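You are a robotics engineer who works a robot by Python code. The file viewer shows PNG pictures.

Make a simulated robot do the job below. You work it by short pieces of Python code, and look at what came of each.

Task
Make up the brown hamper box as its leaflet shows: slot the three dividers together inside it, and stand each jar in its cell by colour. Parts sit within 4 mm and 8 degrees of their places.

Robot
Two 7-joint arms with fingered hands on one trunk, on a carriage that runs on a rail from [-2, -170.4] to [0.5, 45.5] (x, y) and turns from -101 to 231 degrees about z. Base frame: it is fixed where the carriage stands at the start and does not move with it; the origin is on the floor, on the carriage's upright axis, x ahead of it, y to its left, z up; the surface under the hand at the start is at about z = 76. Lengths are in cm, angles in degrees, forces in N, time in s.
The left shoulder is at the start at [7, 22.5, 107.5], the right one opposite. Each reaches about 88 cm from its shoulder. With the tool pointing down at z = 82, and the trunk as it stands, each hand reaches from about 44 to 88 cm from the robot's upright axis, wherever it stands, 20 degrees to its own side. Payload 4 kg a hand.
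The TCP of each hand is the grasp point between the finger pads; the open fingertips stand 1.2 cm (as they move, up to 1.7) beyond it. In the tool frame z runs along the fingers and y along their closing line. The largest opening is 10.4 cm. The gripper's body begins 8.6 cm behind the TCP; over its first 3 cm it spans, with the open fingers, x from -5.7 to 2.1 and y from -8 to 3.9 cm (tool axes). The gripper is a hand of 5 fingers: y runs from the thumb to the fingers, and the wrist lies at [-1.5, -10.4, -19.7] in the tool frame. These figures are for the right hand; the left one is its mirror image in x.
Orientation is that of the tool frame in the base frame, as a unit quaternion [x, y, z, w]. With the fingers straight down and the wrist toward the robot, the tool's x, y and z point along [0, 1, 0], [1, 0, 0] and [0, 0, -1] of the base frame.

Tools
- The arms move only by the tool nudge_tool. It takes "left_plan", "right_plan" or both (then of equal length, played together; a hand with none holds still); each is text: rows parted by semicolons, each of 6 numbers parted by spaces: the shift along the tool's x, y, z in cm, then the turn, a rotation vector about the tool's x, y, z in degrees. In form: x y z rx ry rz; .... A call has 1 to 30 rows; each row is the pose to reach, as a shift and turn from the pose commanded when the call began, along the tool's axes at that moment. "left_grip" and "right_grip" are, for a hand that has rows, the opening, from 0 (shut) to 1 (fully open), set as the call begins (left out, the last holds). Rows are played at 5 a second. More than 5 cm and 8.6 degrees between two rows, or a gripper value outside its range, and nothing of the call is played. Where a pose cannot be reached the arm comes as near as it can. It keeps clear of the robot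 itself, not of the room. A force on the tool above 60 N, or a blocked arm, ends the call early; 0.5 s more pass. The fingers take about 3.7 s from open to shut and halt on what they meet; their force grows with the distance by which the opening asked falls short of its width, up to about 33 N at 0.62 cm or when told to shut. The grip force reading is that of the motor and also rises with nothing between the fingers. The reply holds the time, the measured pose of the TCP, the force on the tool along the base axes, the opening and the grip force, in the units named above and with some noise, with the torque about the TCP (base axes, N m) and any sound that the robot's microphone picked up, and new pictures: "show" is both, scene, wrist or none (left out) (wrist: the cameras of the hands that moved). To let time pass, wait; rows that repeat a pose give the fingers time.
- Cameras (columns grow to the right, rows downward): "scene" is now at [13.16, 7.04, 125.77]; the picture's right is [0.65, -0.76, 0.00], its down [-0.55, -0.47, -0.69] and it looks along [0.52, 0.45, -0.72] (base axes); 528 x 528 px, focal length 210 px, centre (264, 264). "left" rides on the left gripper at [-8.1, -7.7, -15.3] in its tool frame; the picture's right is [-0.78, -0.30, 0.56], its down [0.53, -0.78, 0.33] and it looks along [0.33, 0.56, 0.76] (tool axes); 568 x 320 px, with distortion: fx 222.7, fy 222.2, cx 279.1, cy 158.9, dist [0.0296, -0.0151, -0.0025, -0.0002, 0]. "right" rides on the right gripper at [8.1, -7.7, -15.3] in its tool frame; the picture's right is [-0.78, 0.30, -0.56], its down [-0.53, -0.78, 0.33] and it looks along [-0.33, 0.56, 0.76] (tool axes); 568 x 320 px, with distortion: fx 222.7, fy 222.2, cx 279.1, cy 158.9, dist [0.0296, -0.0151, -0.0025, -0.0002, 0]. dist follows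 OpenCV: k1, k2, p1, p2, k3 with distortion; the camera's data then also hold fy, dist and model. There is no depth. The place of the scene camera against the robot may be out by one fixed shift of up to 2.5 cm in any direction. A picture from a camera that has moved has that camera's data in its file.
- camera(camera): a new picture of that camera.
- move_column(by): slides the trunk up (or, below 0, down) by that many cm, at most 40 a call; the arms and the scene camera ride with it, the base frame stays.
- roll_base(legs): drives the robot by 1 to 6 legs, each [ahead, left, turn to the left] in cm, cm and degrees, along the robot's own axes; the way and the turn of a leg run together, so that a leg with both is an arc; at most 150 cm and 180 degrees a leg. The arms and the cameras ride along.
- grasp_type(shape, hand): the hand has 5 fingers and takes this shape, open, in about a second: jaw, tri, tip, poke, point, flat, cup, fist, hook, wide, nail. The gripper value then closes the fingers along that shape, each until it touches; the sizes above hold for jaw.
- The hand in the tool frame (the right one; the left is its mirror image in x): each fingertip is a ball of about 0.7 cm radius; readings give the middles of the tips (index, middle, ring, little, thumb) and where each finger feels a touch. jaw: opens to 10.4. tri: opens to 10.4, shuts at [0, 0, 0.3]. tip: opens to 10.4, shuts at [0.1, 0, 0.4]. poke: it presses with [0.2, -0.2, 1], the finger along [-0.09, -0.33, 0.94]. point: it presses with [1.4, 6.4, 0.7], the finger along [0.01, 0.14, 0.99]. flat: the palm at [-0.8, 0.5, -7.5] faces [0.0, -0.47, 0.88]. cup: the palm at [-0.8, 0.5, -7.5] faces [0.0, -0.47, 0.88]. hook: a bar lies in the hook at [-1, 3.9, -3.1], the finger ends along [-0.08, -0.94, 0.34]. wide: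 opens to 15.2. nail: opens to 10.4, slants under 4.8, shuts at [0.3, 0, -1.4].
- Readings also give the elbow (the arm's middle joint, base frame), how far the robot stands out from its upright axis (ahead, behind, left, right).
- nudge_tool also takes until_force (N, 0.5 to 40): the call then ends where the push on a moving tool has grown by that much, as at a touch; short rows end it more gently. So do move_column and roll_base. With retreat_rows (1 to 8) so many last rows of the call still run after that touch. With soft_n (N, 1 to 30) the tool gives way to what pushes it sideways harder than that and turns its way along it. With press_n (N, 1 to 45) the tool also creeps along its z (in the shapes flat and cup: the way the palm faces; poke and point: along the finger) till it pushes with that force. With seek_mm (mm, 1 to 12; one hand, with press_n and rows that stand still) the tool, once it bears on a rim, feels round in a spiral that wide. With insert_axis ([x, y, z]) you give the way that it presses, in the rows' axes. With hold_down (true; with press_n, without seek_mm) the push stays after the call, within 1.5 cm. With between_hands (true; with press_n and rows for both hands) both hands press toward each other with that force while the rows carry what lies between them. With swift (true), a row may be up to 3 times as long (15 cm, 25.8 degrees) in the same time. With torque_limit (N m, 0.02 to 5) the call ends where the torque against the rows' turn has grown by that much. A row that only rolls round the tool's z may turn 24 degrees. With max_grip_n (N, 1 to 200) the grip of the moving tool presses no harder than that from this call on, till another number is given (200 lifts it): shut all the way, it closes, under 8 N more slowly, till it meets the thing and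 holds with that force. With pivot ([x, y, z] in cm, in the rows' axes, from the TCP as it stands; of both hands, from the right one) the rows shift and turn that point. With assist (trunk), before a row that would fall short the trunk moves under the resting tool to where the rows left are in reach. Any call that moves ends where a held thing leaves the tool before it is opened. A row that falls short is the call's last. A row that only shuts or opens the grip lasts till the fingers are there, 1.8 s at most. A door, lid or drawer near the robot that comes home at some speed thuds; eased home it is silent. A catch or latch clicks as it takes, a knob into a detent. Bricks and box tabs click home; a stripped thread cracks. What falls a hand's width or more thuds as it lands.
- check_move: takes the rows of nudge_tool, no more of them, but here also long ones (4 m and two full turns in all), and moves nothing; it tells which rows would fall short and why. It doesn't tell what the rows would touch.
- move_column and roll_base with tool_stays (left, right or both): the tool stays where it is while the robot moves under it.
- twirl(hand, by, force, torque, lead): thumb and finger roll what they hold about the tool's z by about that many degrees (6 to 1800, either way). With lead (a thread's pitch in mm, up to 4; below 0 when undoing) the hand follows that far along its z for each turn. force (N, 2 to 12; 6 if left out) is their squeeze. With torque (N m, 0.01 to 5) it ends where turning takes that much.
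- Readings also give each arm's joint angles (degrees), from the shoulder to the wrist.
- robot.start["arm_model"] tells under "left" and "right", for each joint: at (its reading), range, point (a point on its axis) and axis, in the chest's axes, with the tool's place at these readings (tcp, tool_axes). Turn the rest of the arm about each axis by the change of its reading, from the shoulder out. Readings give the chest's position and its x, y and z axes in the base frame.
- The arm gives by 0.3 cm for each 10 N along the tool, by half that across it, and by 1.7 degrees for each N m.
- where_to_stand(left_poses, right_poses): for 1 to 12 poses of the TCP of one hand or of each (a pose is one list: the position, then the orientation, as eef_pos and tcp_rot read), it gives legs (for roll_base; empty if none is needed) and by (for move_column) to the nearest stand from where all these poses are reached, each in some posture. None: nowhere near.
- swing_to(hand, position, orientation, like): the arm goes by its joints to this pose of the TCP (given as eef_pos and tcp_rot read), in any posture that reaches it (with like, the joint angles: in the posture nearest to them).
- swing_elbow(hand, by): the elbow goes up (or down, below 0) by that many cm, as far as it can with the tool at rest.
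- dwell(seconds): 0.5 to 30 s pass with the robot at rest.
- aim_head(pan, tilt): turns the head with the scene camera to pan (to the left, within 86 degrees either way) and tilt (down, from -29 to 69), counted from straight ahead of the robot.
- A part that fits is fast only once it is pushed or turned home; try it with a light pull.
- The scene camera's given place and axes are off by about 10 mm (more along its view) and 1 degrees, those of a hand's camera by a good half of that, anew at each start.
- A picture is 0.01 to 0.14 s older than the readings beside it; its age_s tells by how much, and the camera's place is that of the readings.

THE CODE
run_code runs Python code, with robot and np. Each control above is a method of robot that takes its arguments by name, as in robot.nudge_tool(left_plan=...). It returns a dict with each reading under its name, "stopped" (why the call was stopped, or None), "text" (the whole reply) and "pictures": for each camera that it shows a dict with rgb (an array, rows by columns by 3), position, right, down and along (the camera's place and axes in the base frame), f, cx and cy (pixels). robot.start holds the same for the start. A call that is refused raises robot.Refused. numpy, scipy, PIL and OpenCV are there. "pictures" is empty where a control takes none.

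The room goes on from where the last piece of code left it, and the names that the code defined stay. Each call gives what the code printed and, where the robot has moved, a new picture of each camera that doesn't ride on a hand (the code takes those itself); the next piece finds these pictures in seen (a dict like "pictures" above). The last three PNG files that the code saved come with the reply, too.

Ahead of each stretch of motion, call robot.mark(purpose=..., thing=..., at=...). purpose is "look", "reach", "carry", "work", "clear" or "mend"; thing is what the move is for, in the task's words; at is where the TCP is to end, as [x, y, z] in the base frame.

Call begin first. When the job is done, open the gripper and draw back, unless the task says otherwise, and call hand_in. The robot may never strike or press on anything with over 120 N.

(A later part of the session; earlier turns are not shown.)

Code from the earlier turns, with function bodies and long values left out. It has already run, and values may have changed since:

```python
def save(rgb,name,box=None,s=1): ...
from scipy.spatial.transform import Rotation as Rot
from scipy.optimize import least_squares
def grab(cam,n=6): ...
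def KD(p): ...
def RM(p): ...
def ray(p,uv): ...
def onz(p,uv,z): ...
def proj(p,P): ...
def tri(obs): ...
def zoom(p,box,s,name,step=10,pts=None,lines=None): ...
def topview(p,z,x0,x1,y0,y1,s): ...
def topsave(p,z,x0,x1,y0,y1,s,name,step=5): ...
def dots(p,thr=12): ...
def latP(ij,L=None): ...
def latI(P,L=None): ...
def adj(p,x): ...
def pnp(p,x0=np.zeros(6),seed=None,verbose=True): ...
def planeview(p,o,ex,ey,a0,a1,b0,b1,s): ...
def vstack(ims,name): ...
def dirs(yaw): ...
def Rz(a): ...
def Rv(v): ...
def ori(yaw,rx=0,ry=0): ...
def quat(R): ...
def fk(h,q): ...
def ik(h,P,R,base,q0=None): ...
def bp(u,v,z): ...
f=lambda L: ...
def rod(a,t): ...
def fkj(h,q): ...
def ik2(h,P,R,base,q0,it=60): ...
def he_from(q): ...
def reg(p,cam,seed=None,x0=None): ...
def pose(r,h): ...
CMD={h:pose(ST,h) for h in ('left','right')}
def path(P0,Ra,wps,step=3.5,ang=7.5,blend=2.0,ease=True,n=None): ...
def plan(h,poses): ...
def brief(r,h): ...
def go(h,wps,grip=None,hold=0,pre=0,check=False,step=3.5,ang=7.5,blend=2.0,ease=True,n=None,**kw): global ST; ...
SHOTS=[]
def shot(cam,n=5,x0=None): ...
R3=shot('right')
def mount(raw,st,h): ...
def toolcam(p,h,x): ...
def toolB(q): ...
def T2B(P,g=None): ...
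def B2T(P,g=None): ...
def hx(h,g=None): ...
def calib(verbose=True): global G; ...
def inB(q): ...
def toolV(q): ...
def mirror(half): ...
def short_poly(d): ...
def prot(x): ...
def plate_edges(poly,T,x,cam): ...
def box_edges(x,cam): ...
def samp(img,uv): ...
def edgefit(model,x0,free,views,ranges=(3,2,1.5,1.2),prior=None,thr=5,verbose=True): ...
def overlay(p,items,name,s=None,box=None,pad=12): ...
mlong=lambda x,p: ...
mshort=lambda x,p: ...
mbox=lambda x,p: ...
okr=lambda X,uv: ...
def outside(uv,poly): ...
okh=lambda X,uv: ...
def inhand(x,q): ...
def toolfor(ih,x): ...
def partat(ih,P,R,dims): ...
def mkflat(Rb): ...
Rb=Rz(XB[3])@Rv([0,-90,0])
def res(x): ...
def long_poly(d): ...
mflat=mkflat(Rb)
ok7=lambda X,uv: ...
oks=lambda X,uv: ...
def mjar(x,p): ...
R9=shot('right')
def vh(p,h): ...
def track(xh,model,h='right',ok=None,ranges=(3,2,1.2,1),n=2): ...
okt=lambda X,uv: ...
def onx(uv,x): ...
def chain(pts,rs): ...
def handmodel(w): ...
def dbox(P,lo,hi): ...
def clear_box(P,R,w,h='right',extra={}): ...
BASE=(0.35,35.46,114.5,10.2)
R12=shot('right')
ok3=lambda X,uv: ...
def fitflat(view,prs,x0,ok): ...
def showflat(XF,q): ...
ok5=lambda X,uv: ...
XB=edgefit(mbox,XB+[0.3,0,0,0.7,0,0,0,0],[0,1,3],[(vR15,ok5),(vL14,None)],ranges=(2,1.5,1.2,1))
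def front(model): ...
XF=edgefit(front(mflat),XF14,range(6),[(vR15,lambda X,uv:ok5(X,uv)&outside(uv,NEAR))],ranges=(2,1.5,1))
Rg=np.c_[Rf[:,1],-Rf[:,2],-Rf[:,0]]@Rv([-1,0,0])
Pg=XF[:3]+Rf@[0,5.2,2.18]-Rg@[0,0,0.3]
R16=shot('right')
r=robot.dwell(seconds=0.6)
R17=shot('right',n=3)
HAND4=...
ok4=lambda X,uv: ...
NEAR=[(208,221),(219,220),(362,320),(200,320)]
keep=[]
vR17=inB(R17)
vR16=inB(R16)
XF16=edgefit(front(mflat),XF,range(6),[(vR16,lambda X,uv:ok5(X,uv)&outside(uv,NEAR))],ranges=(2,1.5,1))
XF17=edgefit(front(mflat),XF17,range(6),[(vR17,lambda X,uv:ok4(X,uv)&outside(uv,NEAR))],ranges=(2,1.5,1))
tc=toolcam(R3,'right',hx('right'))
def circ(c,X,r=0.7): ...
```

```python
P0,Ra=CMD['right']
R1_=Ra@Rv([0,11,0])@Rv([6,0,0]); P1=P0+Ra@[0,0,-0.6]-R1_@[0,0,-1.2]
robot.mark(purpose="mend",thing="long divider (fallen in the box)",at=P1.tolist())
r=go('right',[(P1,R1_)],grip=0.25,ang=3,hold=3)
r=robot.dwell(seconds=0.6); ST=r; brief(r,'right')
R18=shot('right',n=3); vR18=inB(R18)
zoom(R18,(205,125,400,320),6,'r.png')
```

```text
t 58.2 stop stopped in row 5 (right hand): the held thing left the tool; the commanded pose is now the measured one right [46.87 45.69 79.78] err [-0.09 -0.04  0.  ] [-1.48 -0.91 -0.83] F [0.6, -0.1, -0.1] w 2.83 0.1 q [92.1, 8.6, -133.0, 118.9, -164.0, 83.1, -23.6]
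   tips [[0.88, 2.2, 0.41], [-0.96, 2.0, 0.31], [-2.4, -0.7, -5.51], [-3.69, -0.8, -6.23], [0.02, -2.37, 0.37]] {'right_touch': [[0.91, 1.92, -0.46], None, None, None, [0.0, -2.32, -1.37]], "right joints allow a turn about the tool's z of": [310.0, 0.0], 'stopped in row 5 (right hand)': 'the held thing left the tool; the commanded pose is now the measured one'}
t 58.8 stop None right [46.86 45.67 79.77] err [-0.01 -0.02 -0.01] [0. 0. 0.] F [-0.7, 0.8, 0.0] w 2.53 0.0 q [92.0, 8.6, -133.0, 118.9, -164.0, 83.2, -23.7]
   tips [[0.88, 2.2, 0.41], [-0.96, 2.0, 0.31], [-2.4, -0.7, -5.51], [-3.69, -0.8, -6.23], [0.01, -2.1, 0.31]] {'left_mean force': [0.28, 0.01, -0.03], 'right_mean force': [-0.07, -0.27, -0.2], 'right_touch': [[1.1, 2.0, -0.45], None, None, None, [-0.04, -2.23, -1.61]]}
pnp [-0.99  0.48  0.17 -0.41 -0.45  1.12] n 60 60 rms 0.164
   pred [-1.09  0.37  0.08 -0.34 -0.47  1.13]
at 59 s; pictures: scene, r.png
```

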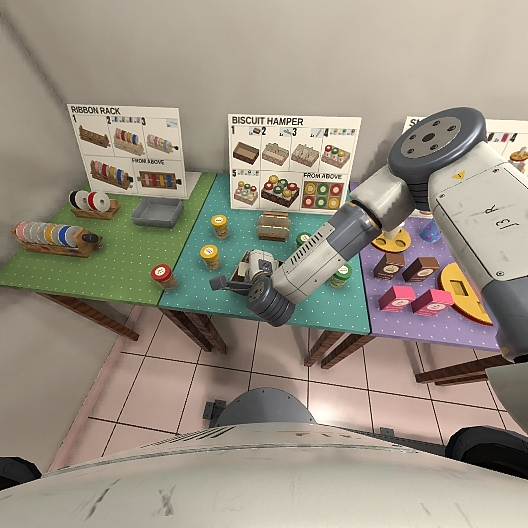

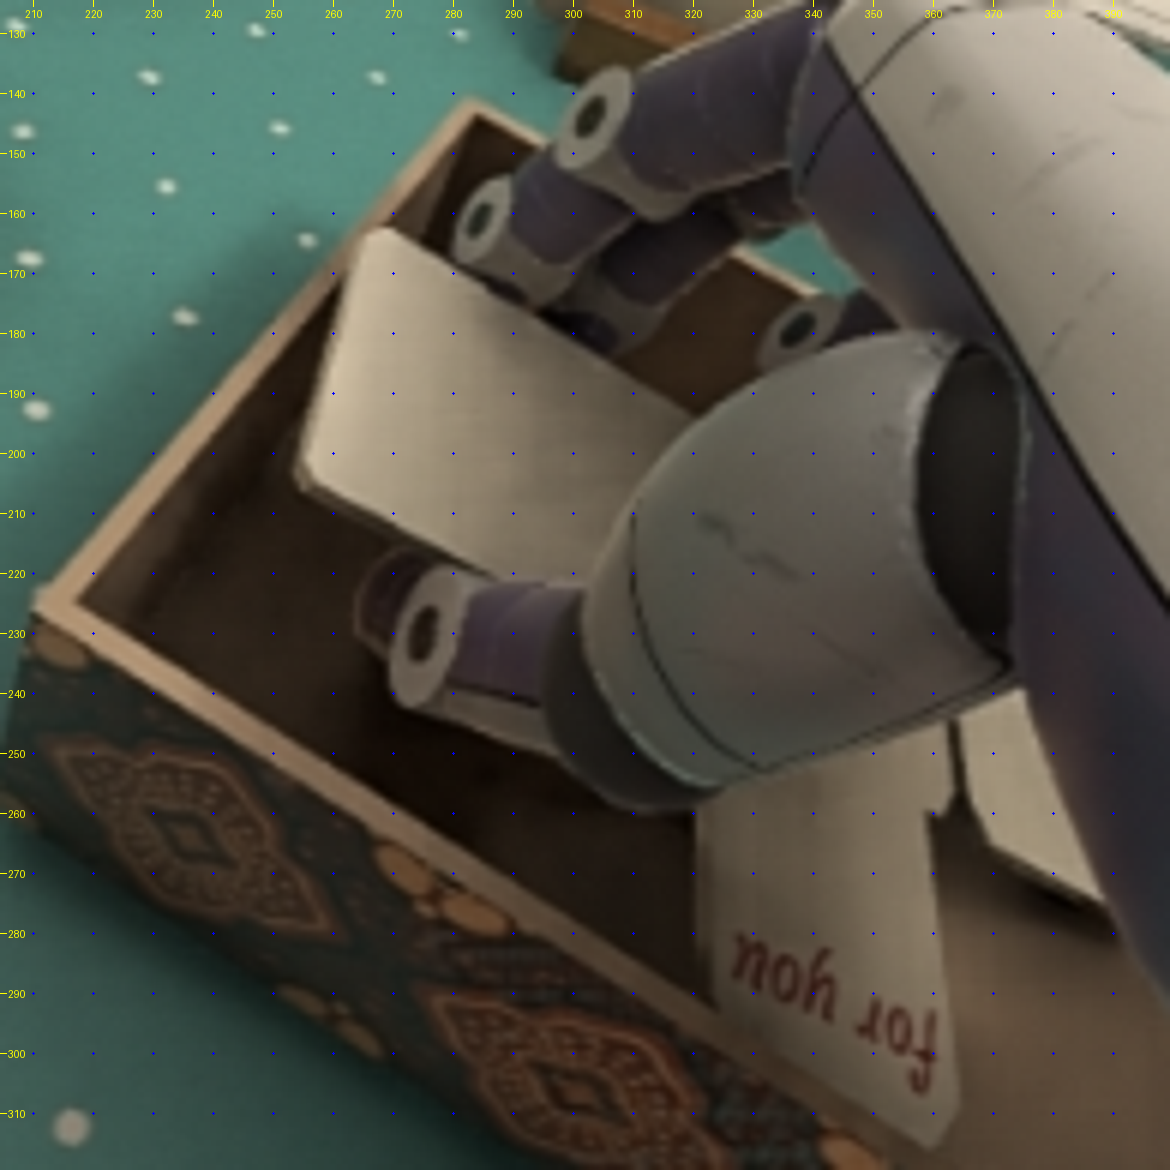

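```python
HAND2=[(261,228),(265,216),(275,213),(284,219),(301,220),(310,203),(326,188),(305,186),(277,168),(279,155),(305,132),(345,115),(568,100),(568,320),(400,320),(386,276),(373,241),(330,257),(315,263),(295,254),(270,245)]
ok2=lambda X,uv:outside(uv,HAND2)
NEAR=[(208,223),(218,222),(368,320),(200,320)]
def fitflat(view,prs,x0,ok):
    def res(x):
        R=Rv(x[3:6])@Rb
        return np.concatenate([proj(view,x[:3]+R@[0.16,s,h])-uv for (s,h),uv in prs])
    s=least_squares(res,x0[:6]); print(s.x,s.fun)
    return edgefit(front(mflat),np.r_[s.x,x0[6:]],range(6),[(view,ok)],ranges=(2,1.5,1))
XF18=fitflat(vR18,[((8.44,0),(266,160.5)),((8.44,4.44),(254.3,203.5)),((-2,8.05),(364.5,309.5)),((-3.4,4.44),(369.3,265)),((-2,4.44),(359,259.5))],XF17,lambda X,uv:ok2(X,uv)&outside(uv,NEAR))
XB=edgefit(mbox,XB,[0,1,3],[(vR18,ok2)],ranges=(3,2,1.5,1.2,1)); RB=Rz(XB[3]); OB=np.r_[XB[:2],0]
showflat(XF18,R18)
overlay(vR18,[(mflat,XF18),(mbox,XB)],'r.png',box=(205,125,400,320),s=6)
print(RB.T@toolV(R18)[1]); print(RB.T@Rv(XF18[3:6])@Rb)
```

```text
[49.19 40.44 79.41 17.75 -4.32 19.78] [ 0.04 -0.08  0.04  0.09  0.08 -0.    0.44  0.27 -0.6  -0.3 ]
fit [49.15 40.5  79.47 17.5  -4.07 19.65  8.44  4.44  0.34  2.02  8.84  2.87
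  0.15  0.35  0.5   2.15  0.25] sd [0.01 0.01 0.02 0.14 0.12 0.12] [(129, 0.12)]
fit [ 45.83  40.35  80.99 -13.99   5.7    8.49   0.33   4.6 ] sd [0.   0.   0.03] [(376, 0.09)]
LB [ 0.74  8.59 82.04] [ 3.32  2.01 -0.6 ]
LT [-3.51  7.28 81.88] [ 3.26 -2.3  -1.72]
RB [ 5.64 -6.7  76.9 ] [-13.52   2.41  -1.31]
RT [ 1.39 -8.01 76.74] [-13.58  -1.9   -2.43]
tabR [-3.97 -3.25 78.57] [-7.2  -5.58 -3.08]
idx [ 1.28  6.89 81.47] [ 1.44  2.05 -0.68]
mid [ 1.78  5.35 80.95] [-0.26  2.09 -0.75]
th [-2.72  4.81 81.05] [ 0.54 -2.23 -1.84]
[[-0.28  0.95  0.17]
 [ 0.9   0.19  0.4 ]
 [ 0.35  0.27 -0.9 ]]
[[ 0.06 -0.29 -0.96]
 [-0.3   0.91 -0.29]
 [ 0.95  0.3  -0.04]]
at 59 s; pictures: r.png
```

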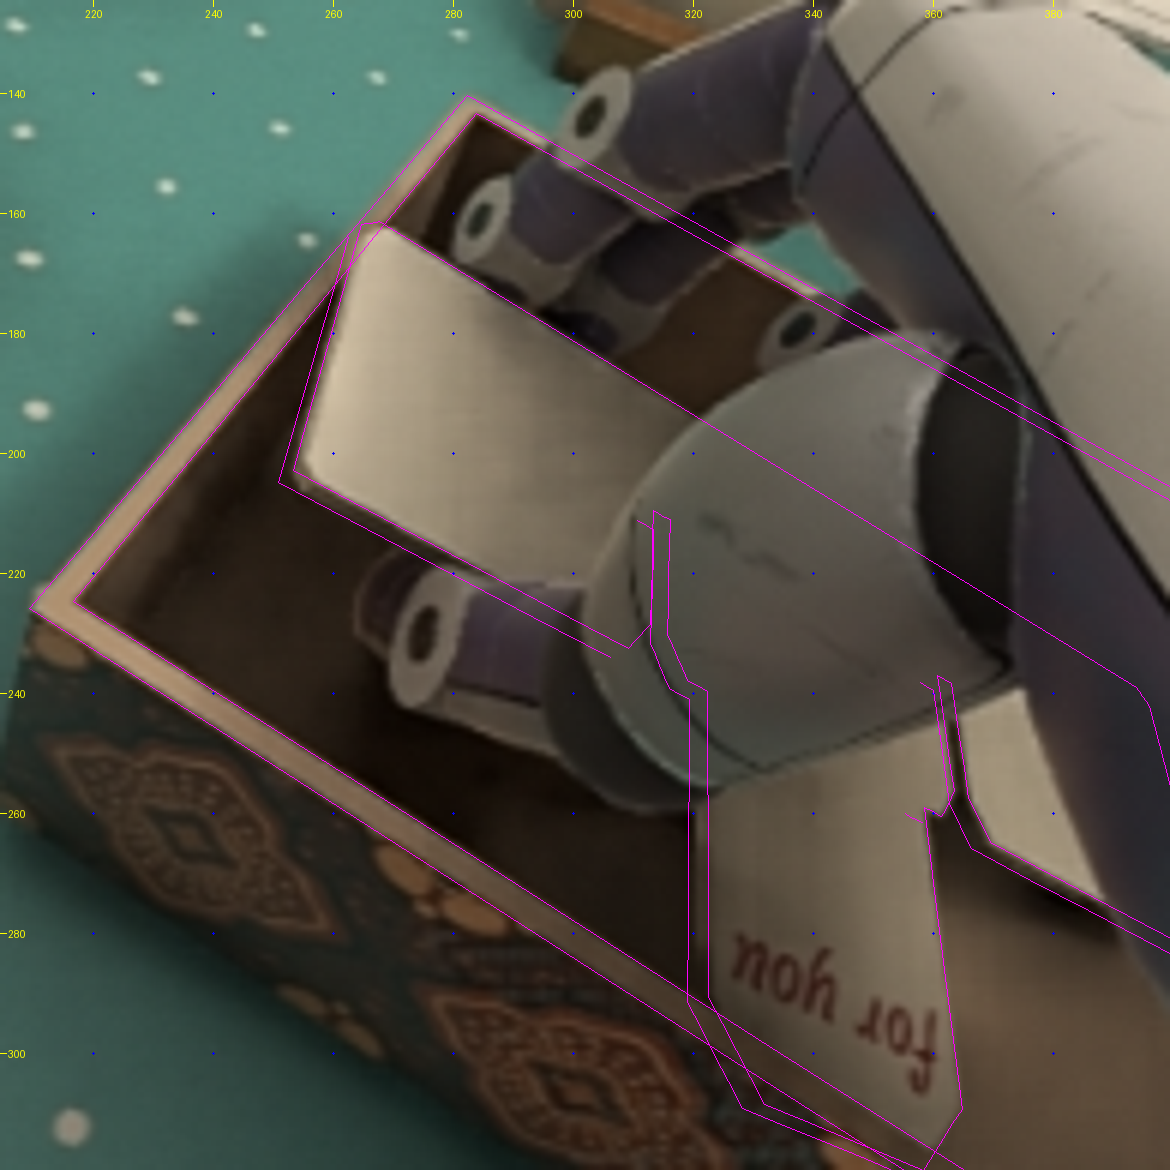

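```python
P0,Ra=CMD['right']
R1_=Ra@Rv([15,0,0])@Rv([0,1,0]); P1=P0+Ra@[0,-0.15,-1.25]-R1_@[0,0,-1.25]
robot.mark(purpose="mend",thing="long divider (fallen in the box)",at=P1.tolist())
r=go('right',[(P1,R1_)],ang=4)
R19=shot('right',n=3); vR19=inB(R19); zoom(R19,(205,125,400,320),6,'a.png')
if not r['stopped']:
    r=go('right',[(P1,R1_)],grip=0.16,hold=3)
    r=robot.dwell(seconds=0.6); ST=r; brief(r,'right')
    R20=shot('right',n=3); vR20=inB(R20); zoom(R20,(205,125,400,320),6,'r.png')
```

```text
t 60.3 stop None right [46.52 45.82 79.84] err [0.12 0.1  0.14] [ 0.01 -0.11 -0.22] F [-0.1, 0.8, -0.9] w 2.67 0.1 q [94.3, 16.7, -128.3, 118.1, -155.2, 64.1, -34.0]
   tips [[0.97, 1.98, 0.29], [-0.96, 2.0, 0.31], [-2.4, -0.7, -5.51], [-3.69, -0.8, -6.23], [-0.06, -2.19, 0.23]] {'right_touch': [[0.9, 2.05, -0.54], None, None, None, [0.11, -2.26, -1.58]], "right joints allow a turn about the tool's z of": [270.0, -10.0]}
pnp [-0.99  0.44  0.21 -0.05 -0.48  1.19] n 91 91 rms 0.164
   pred [-0.96  0.39  0.41 -0.09 -0.48  1.18]
t 61.9 stop None right [46.53 45.81 79.83] err [0.13 0.09 0.13] [-0.07 -0.22 -0.07] F [0.3, -0.7, 0.3] w 0.77 2.0 q [94.3, 16.7, -128.3, 118.1, -155.2, 64.2, -34.0]
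   tips [[0.78, 0.86, 0.25], [-0.87, 0.75, 0.35], [-2.56, -0.37, -6.36], [-3.68, -0.77, -6.97], [0.13, -0.48, 0.07]] {'left_mean force': [-0.23, -0.03, 0.08], 'right_mean force': [0.08, 0.0, 0.31], "right joints allow a turn about the tool's z of": [270.0, -10.0]}
t 62.5 stop None right [46.53 45.8  79.82] err [0.13 0.08 0.12] [ 0.11 -0.2  -0.15] F [0.1, -0.8, 0.1] w 1.53 0.7 q [94.3, 16.7, -128.3, 118.1, -155.3, 64.2, -34.0]
   tips [[0.94, 1.4, 0.47], [-0.8, 1.41, 0.35], [-2.48, -0.65, -5.87], [-3.68, -0.79, -6.51], [-0.07, -1.43, 0.26]] {'left_mean force': [0.13, 0.34, 0.26], 'right_mean force': [0.41, 0.11, -0.09]}
pnp [-0.99  0.44  0.2  -0.06 -0.5   1.19] n 92 92 rms 0.166
   pred [-0.99  0.44  0.2  -0.06 -0.48  1.19]
at 62 s; pictures: scene, a.png, r.png
```

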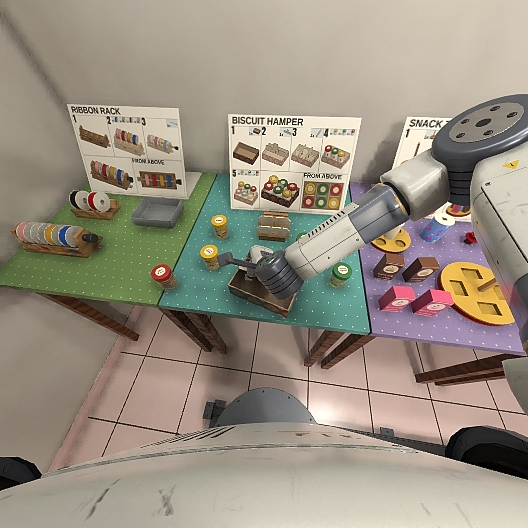

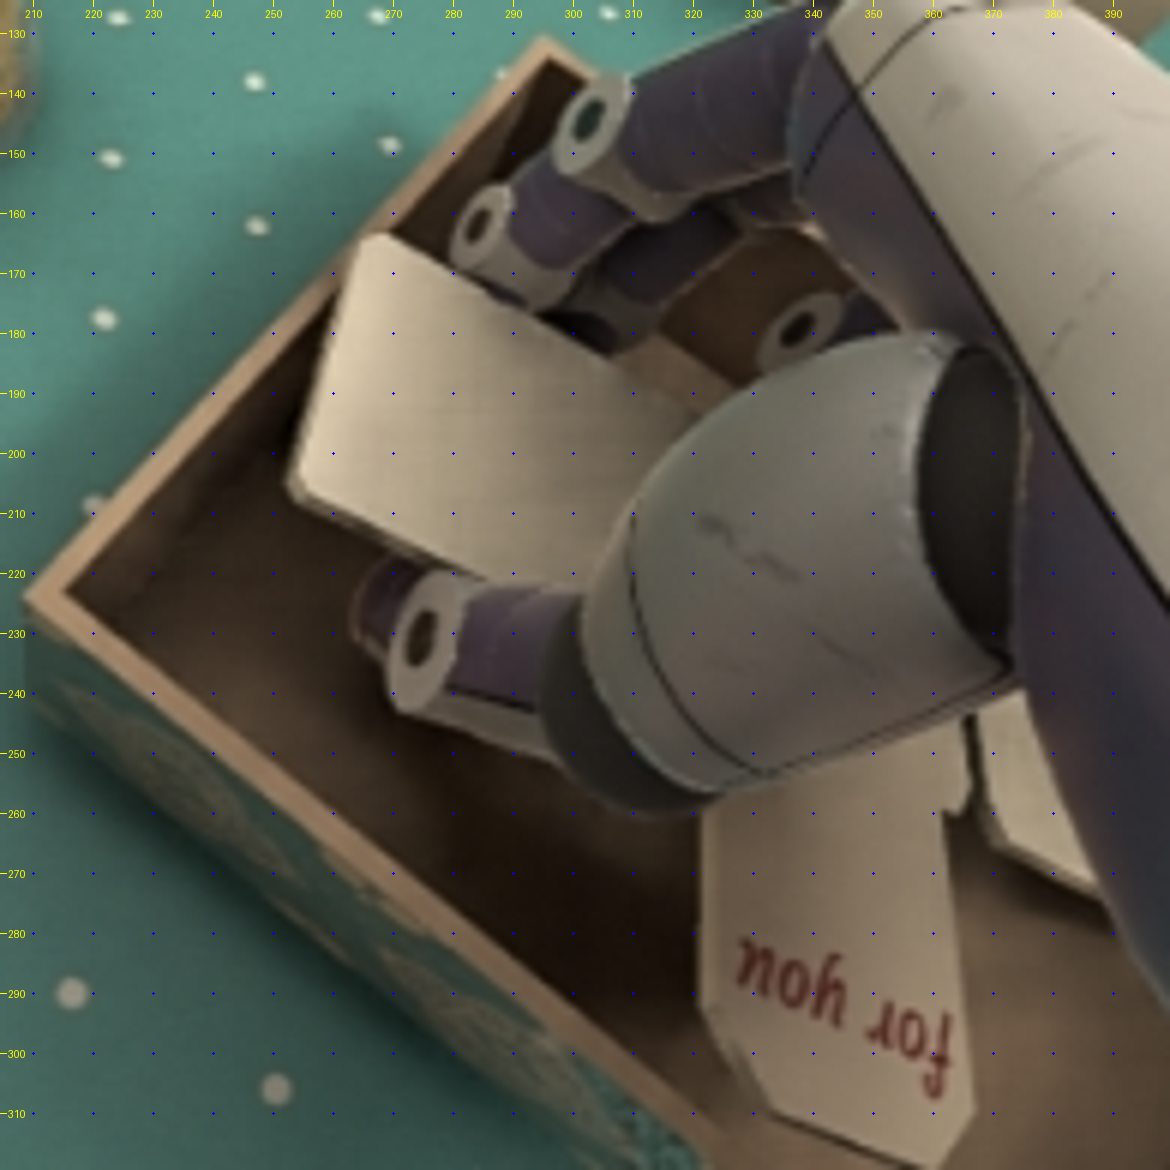

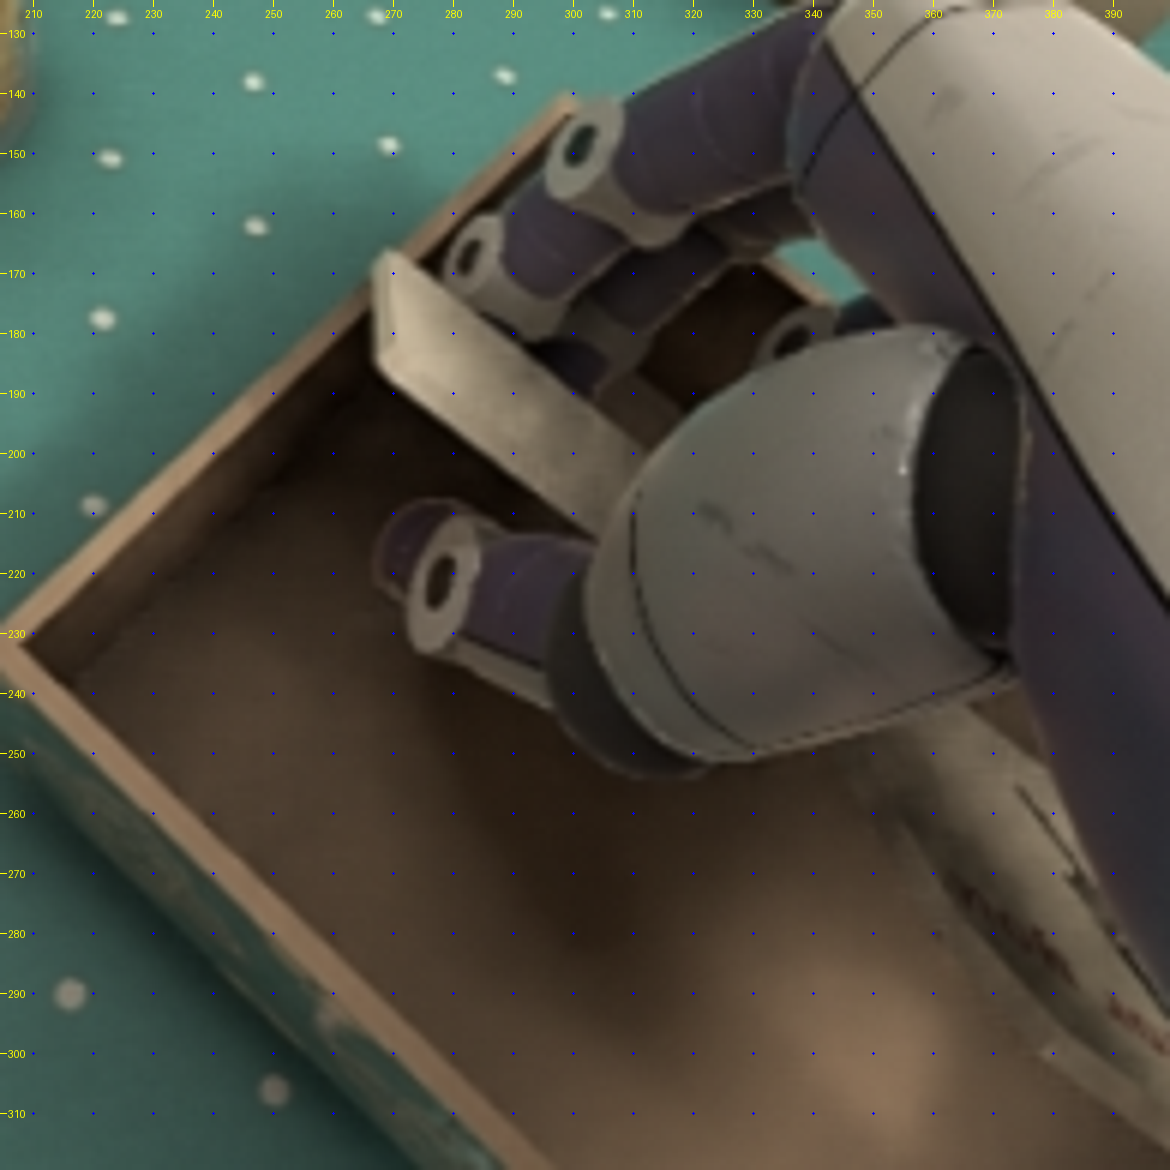

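```python
R21=shot('right',n=3); vR21=inB(R21); zoom(R21,(190,115,430,320),5,'r.png')
S21=shot('scene',n=3); vS21=inB(S21); zoom(S21,(215,235,325,330),10,'a.png')
r=robot.dwell(seconds=0.5); ST=r; brief(r,'right')
R22=shot('right',n=3); vR22=inB(R22); zoom(R22,(190,115,430,320),5,'l.png')
```

```text
pnp [-0.99  0.44  0.2  -0.06 -0.5   1.19] n 92 92 rms 0.167
   pred [-0.99  0.44  0.2  -0.06 -0.5   1.19]
pnp [ 0.39 -1.01 -1.91  0.65  1.33  0.55] n 108 108 rms 0.161
   pred [ 0.38 -1.05 -1.91  0.67  1.33  0.58]
t 63.0 stop None right [46.54 45.8  79.83] err [0.14 0.08 0.13] [ 0.11 -0.2  -0.15] F [-0.1, -0.8, -0.6] w 1.59 0.7 q [94.3, 16.7, -128.3, 118.1, -155.3, 64.2, -34.0]
   tips [[0.94, 1.4, 0.47], [-0.8, 1.41, 0.35], [-2.51, -0.74, -5.63], [-3.56, -0.78, -6.39], [0.03, -1.51, 0.33]] {'left_mean force': [-0.27, -0.07, -0.01], 'right_mean force': [0.5, 0.04, -0.14]}
pnp [-0.99  0.44  0.2  -0.05 -0.5   1.19] n 92 92 rms 0.166
   pred [-0.99  0.44  0.2  -0.06 -0.5   1.19]
at 63 s; pictures: scene, r.png, a.png, l.png
```

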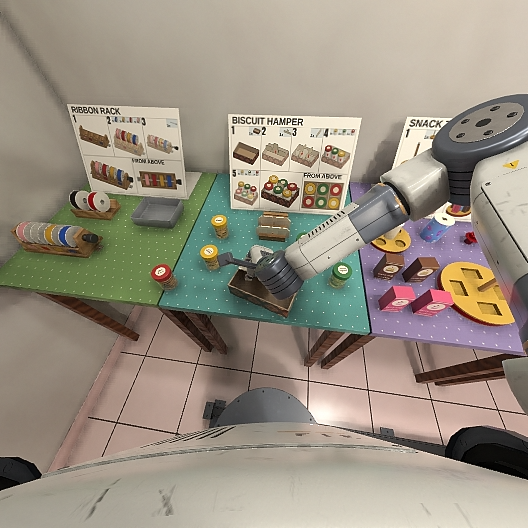

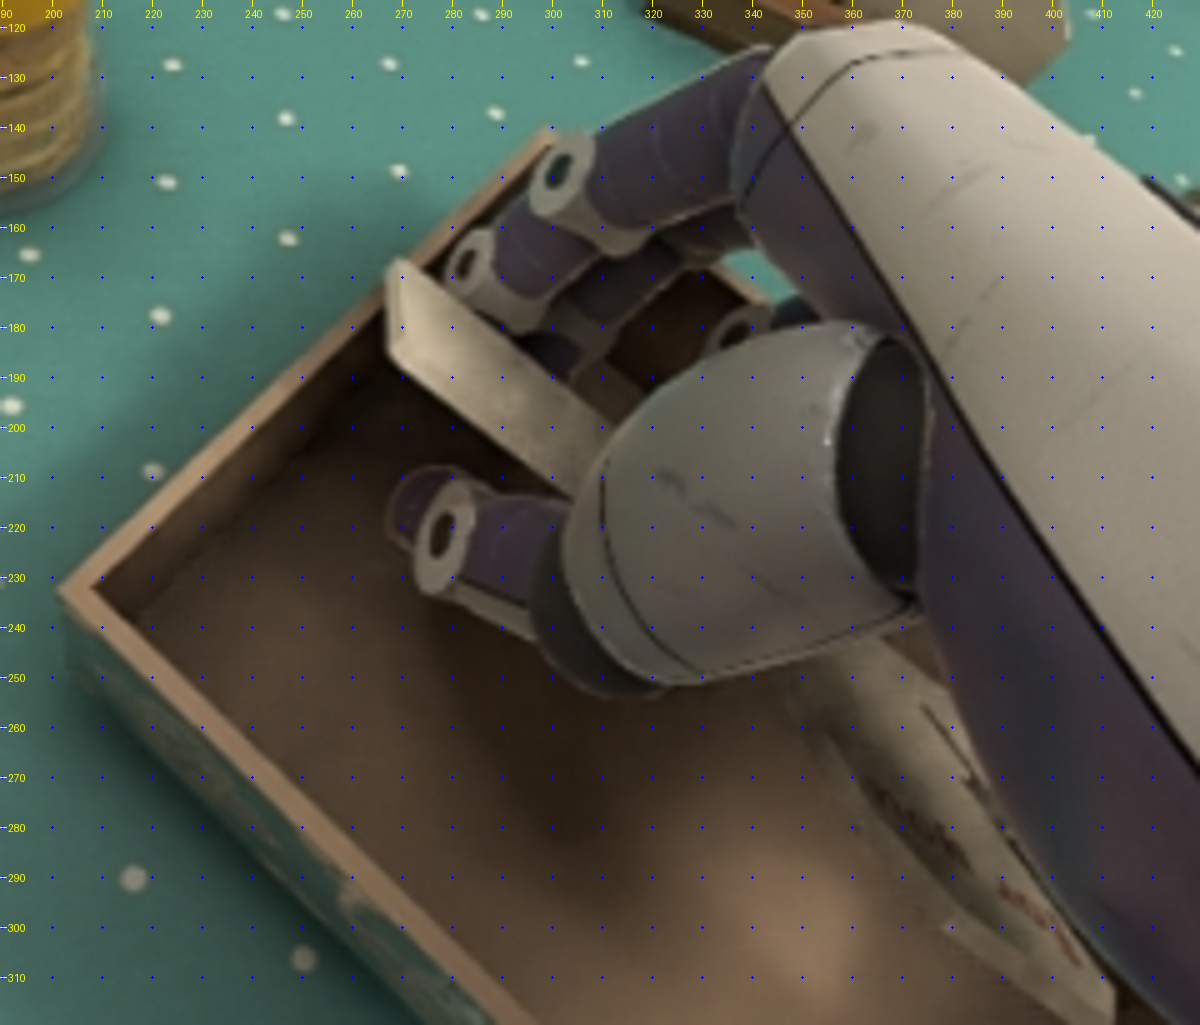

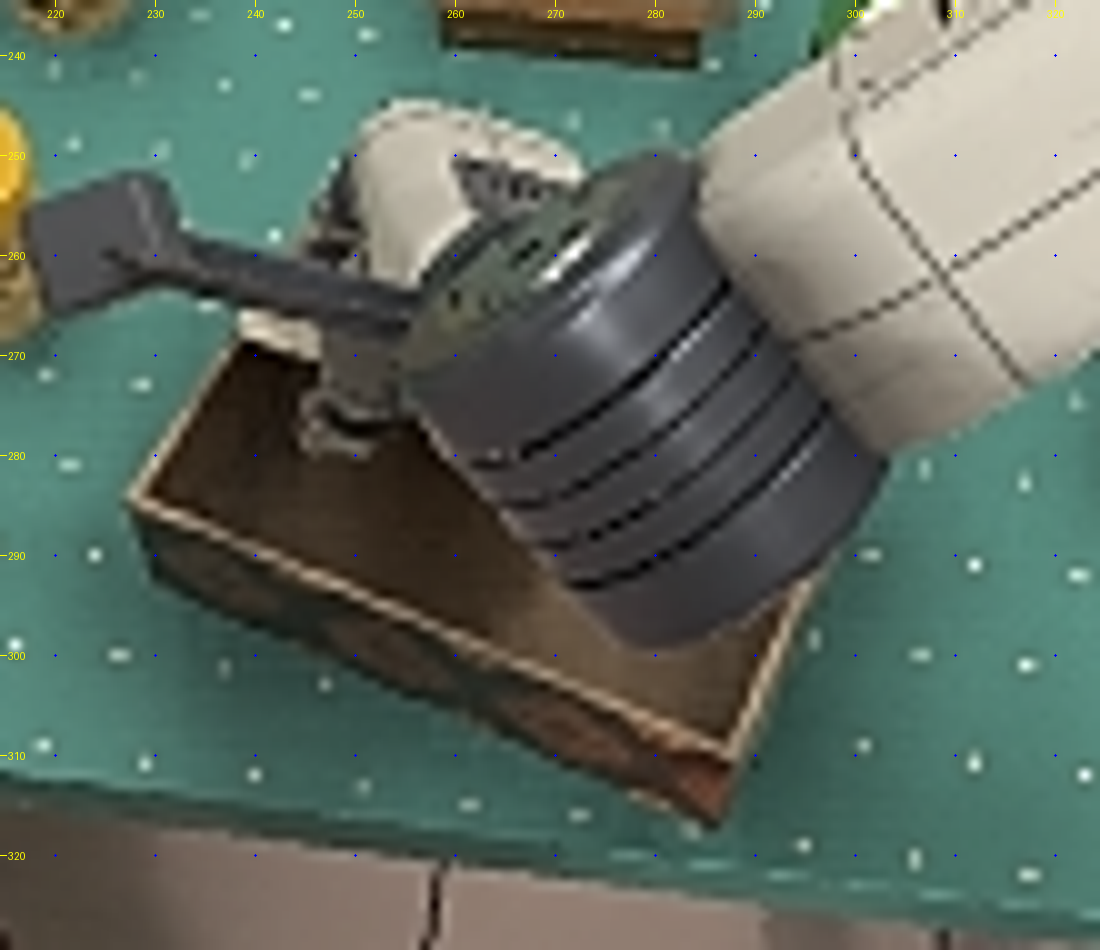

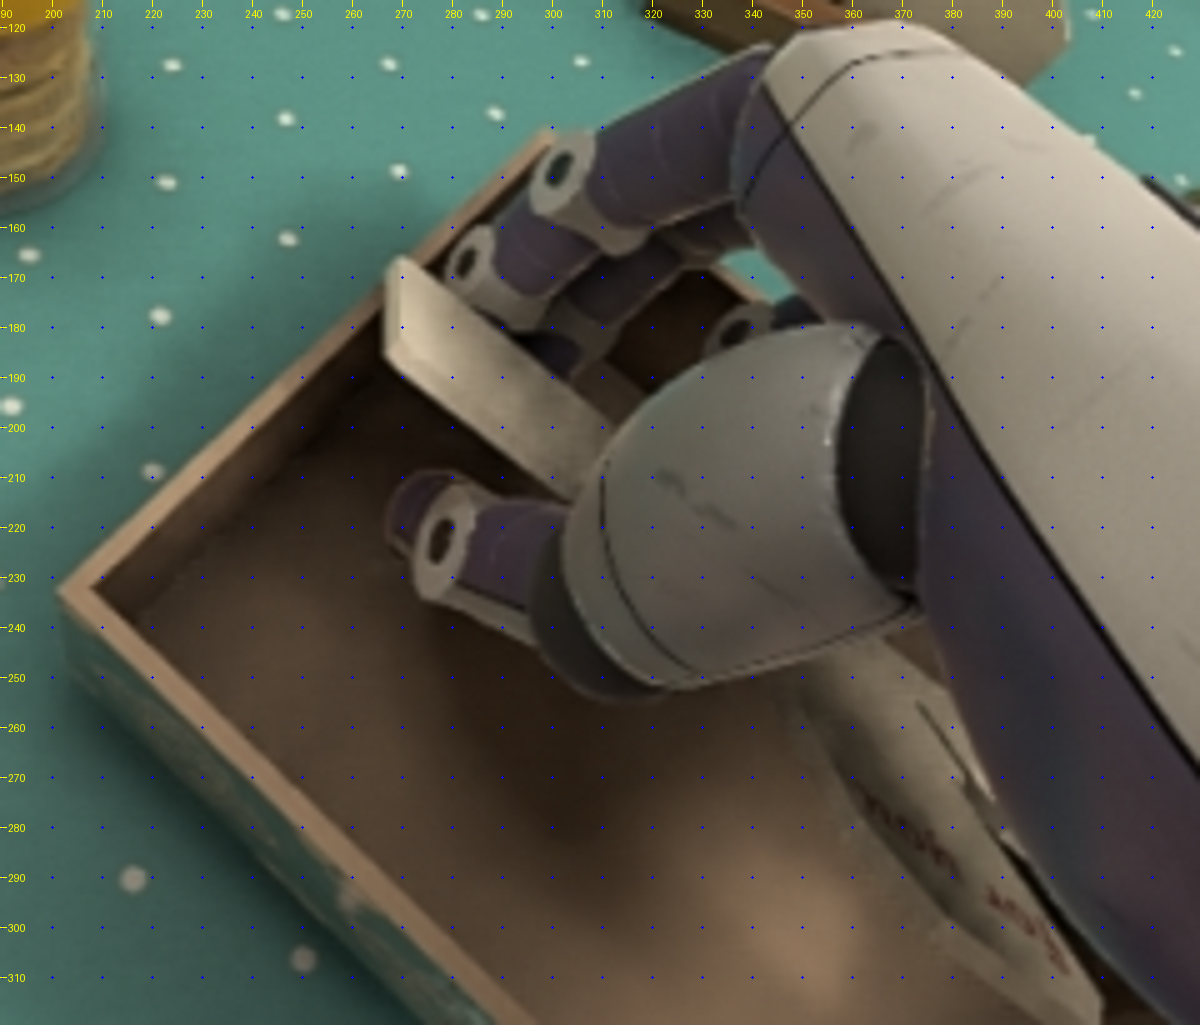

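```python
HAND1=[(264,220),(267,209),(277,206),(288,211),(302,212),(310,200),(326,186),(305,192),(277,172),(279,158),(305,138),(345,115),(568,100),(568,320),(424,320),(400,295),(384,262),(373,240),(330,254),(315,258),(295,246),(270,236)]
ok1=lambda X,uv:outside(uv,HAND1)
# text ends on the tab, from the earlier flat view
Rf18=Rv(XF18[3:6])@Rb
def onplate(view,uv,x):
    R=Rv(x[3:6])@Rb; d=R.T@ray(view,uv); c=R.T@(view['position']-x[:3]); return (c+d*(0.16-c[0])/d[0])[1:]
ta=onplate(vR18,(327,283.5),XF18); tb=onplate(vR18,(360,299),XF18); print(ta,tb)
x0=XF18.copy(); x0[4]+=45
XF22=fitflat(vR22,[((8.44,0),(270.5,165.5)),((8.44,4.44),(270,184.5)),((-2,8.05),(409.5,314)),((-2.87,2.15),(373.5,255)),(ta,(363,273.5)),(tb,(401,306))],x0,ok1)
cs=[(298.7,142.3),(204.5,232.5)]; Pc=onz(vR22,np.array(cs),XB[2]); d=Pc[0]-Pc[1]; yw=np.degrees(np.arctan2(d[1],d[0])); c=Pc.mean(0)-dirs(yw)[1]*8.66
XB=edgefit(mbox,np.r_[c[:2],XB[2],yw,XB[4:]],[0,1,2,3],[(vR22,ok1),(vS21,lambda X,uv:(uv[:,1]>301)|((uv[:,0]<243)&(uv[:,1]>272)))],ranges=(3,2,1.5,1.2,1)); RB=Rz(XB[3]); OB=np.r_[XB[:2],0]
showflat(XF22,R22)
overlay(vR22,[(mflat,XF22),(mbox,XB)],'r.png',box=(190,115,430,320),s=5)
print(RB.T@toolV(R22)[1]); print(RB.T@Rv(XF22[3:6])@Rb)
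```

```text
[1.61 7.47] [-1.63  7.49]
[47.42 40.18 78.92 24.74 40.1  16.76] [-0.3   0.06  0.47 -0.36  0.71  1.24  0.2   0.38 -0.54  1.08 -0.53 -2.38]
fit [47.39 40.32 79.01 25.2  40.27 17.2   8.44  4.44  0.34  2.02  8.84  2.87
  0.15  0.35  0.5   2.15  0.25] sd [0.02 0.02 0.02 0.12 0.09 0.21] [(173, 0.09)]
fit [ 44.4   40.22  80.94 -18.2    5.7    8.49   0.33   4.6 ] sd [0.01 0.01 0.04 0.03] [(318, 0.1), (72, 0.11)]
LB [ 1.05  8.84 81.61] [ 2.91  1.69 -0.75]
LT [-1.83  7.21 84.57] [ 3.55 -1.5  -3.79]
RB [ 4.57 -6.8  76.41] [-13.75  -0.69  -1.81]
RT [ 1.69 -8.44 79.37] [-13.1   -3.88  -4.85]
tabR [-2.02 -3.81 83.79] [-6.22 -5.59 -6.93]
idx [ 1.44  7.1  81.03] [ 1.05  1.43 -0.87]
mid [ 1.8   5.52 80.5 ] [-0.63  1.19 -0.98]
th [-1.26  4.67 83.73] [ 0.86 -1.88 -3.96]
[[-0.34  0.94 -0.11]
 [ 0.87  0.35  0.35]
 [ 0.37  0.03 -0.93]]
[[ 0.73 -0.21 -0.65]
 [-0.06  0.93 -0.37]
 [ 0.68  0.31  0.67]]
at 63 s; pictures: r.png
```

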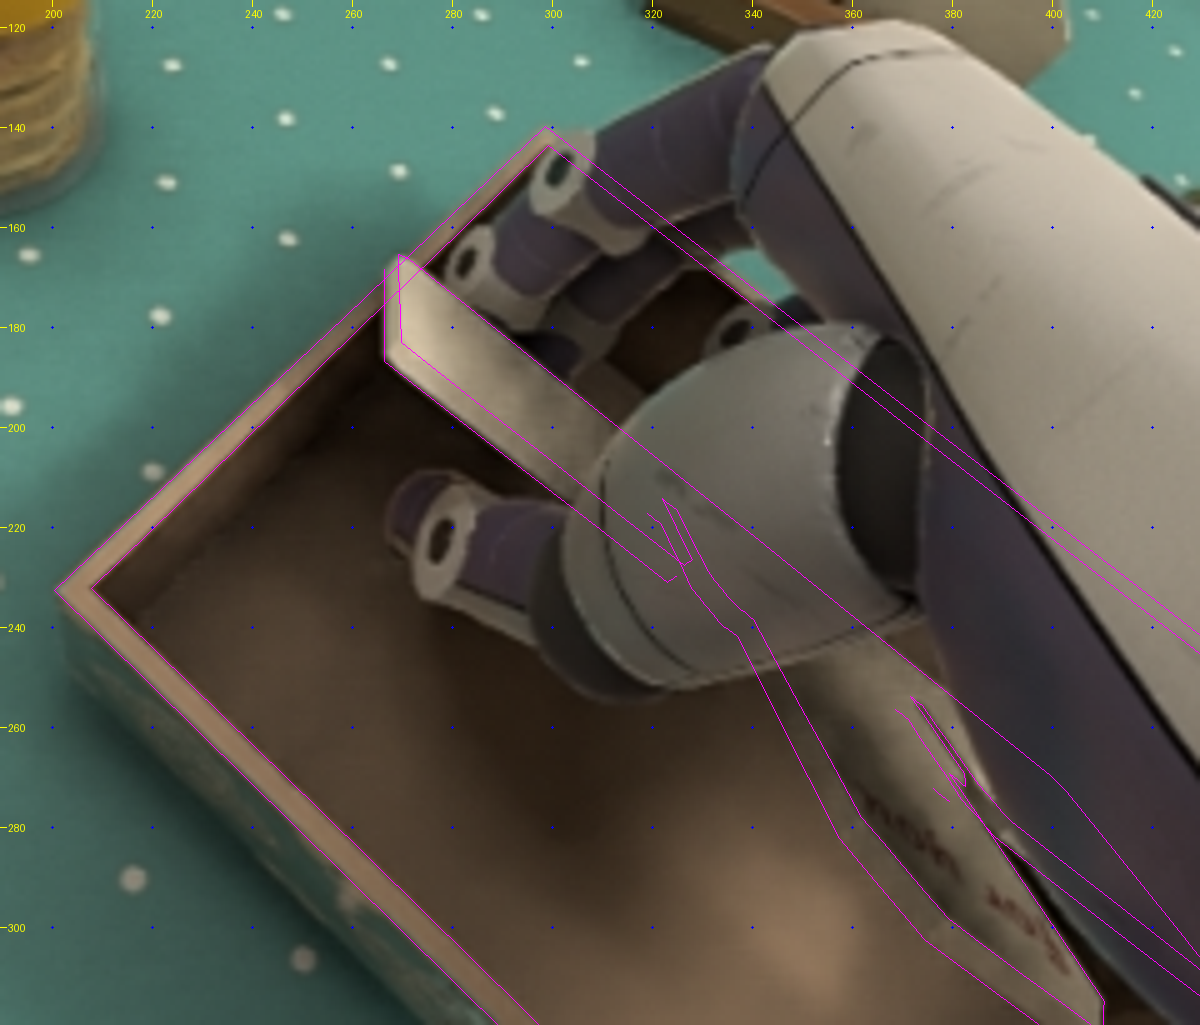

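```python
def plateR(yaw,e,phi): return Rz(XB[3]+yaw)@Rv([e,0,0])@Rv([0,-90+phi,0])
Rf=Rv(XF22[3:6])@Rb; print(Rot.from_matrix(RB.T@Rf@Rv([0,90,0])).as_euler('ZXY',degrees=True))
y0,e0,f0=Rot.from_matrix(RB.T@Rf@Rv([0,90,0])).as_euler('ZXY',degrees=True)
piv=XF22[:3]+Rf@[0,-8.3,0]
P0,Ra=CMD['right']; rel=(Rf.T@(P0-piv),Rf.T@Ra)
def pv(t):
    R=plateR(y0+t*(3-y0),e0+t*(40-e0),f0+t*(42-f0)); return piv+RB@[0,0.15*t,0]+R@(rel[0]-[0,0.3*t,0]),R@rel[1],R
for t in (0,.5,1):
    P,R,Rp=pv(t); print(P,'RT',RB.T@(piv+Rp@[0,-0.14,4.44]-OB),ik2('right',P,R,BASE,ST['right_joint angles'])[:3])
Rl=np.c_[-Rp[:,2],Rp[:,0],-Rp[:,1]]; Pl=piv+Rp@[0,15.9,2.2]; print(Pl,ik2('left',Pl,Rl,BASE,[30,60,-50,120,50,-60,30]))
W=[pv(t)[:2] for t in np.linspace(0,1,9)[1:]]
go('right',W,check=True,ang=3,blend=0.01)
robot.mark(purpose="mend",thing="long divider (raising its free end)",at=W[-1][0].tolist())
r=go('right',W[:4],ang=3,blend=0.01)
R23=shot('right',n=3); vR23=inB(R23); zoom(R23,(190,115,430,320),5,'r.png')
```

```text
[12.69 17.96 44.54]
[46.4  45.72 79.7 ] RT [ 1.7  -8.44 79.37] (array([  78.09,   25.59, -110.85,  118.25, -158.21,   71.24,  -52.47]), np.float64(2.3486324550987638e-14), np.float64(5.793343652045422))
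[47.39 44.79 82.06] RT [ 1.56 -8.7  79.04] (array([  76.84,   30.94, -110.94,  122.76, -164.  ,   70.46,  -41.19]), np.float64(2.408768961007036), np.float64(0.0))
[48.11 43.41 84.16] RT [ 1.36 -8.87 78.63] (array([  80.14,   33.45, -117.58,  127.75, -164.  ,   73.06,  -24.05]), np.float64(8.229982275988382), np.float64(0.0))
[48.   43.73 87.79] (array([ 33.58,  29.25, -40.17,  89.96, 115.32, -59.4 , -41.75]), np.float64(2.754610614268908e-14), np.float64(48.68299627477457), array([ 25.03,  37.98, -24.4 ]))
10 right hand would fall short: row 5, 6, 7, 8, 9, 10 (row 5: joint 5 at its end (1 is at the shoulder); short by 0.6 cm and 3.0 degrees; another posture of the arm reaches the last pose; with assist the robot looks for a place from which the rows are in reach)
right fingertips at the last pose, as now bent (base frame): [[49.6, 44.1, 84.7], [49.5, 42.8, 83.6], [46.2, 37.9, 86.5], [45.9, 36.7, 86.3], [46.7, 43.9, 83.8]]
t 64.9 stop None right [47.31 45.12 81.91] err [-0.08  0.33 -0.15] [-1.6   0.68  0.07] F [-0.4, 0.0, -0.6] w 1.61 0.8 q [109.9, 3.9, -146.7, 122.0, -164.1, 59.7, 2.9]
   tips [[0.88, 1.46, 0.43], [-0.8, 1.41, 0.35], [-2.51, -0.74, -5.63], [-3.57, -0.82, -6.31], [0.03, -1.51, 0.33]] {"right joints allow a turn about the tool's z of": [360.0, 0.0]}
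pnp [-0.92  0.54  0.18 -0.12 -0.43  1.2 ] n 104 104 rms 0.169
   pred [-0.95  0.5   0.24 -0.15 -0.67  1.09]
at 65 s; pictures: scene, r.png
```

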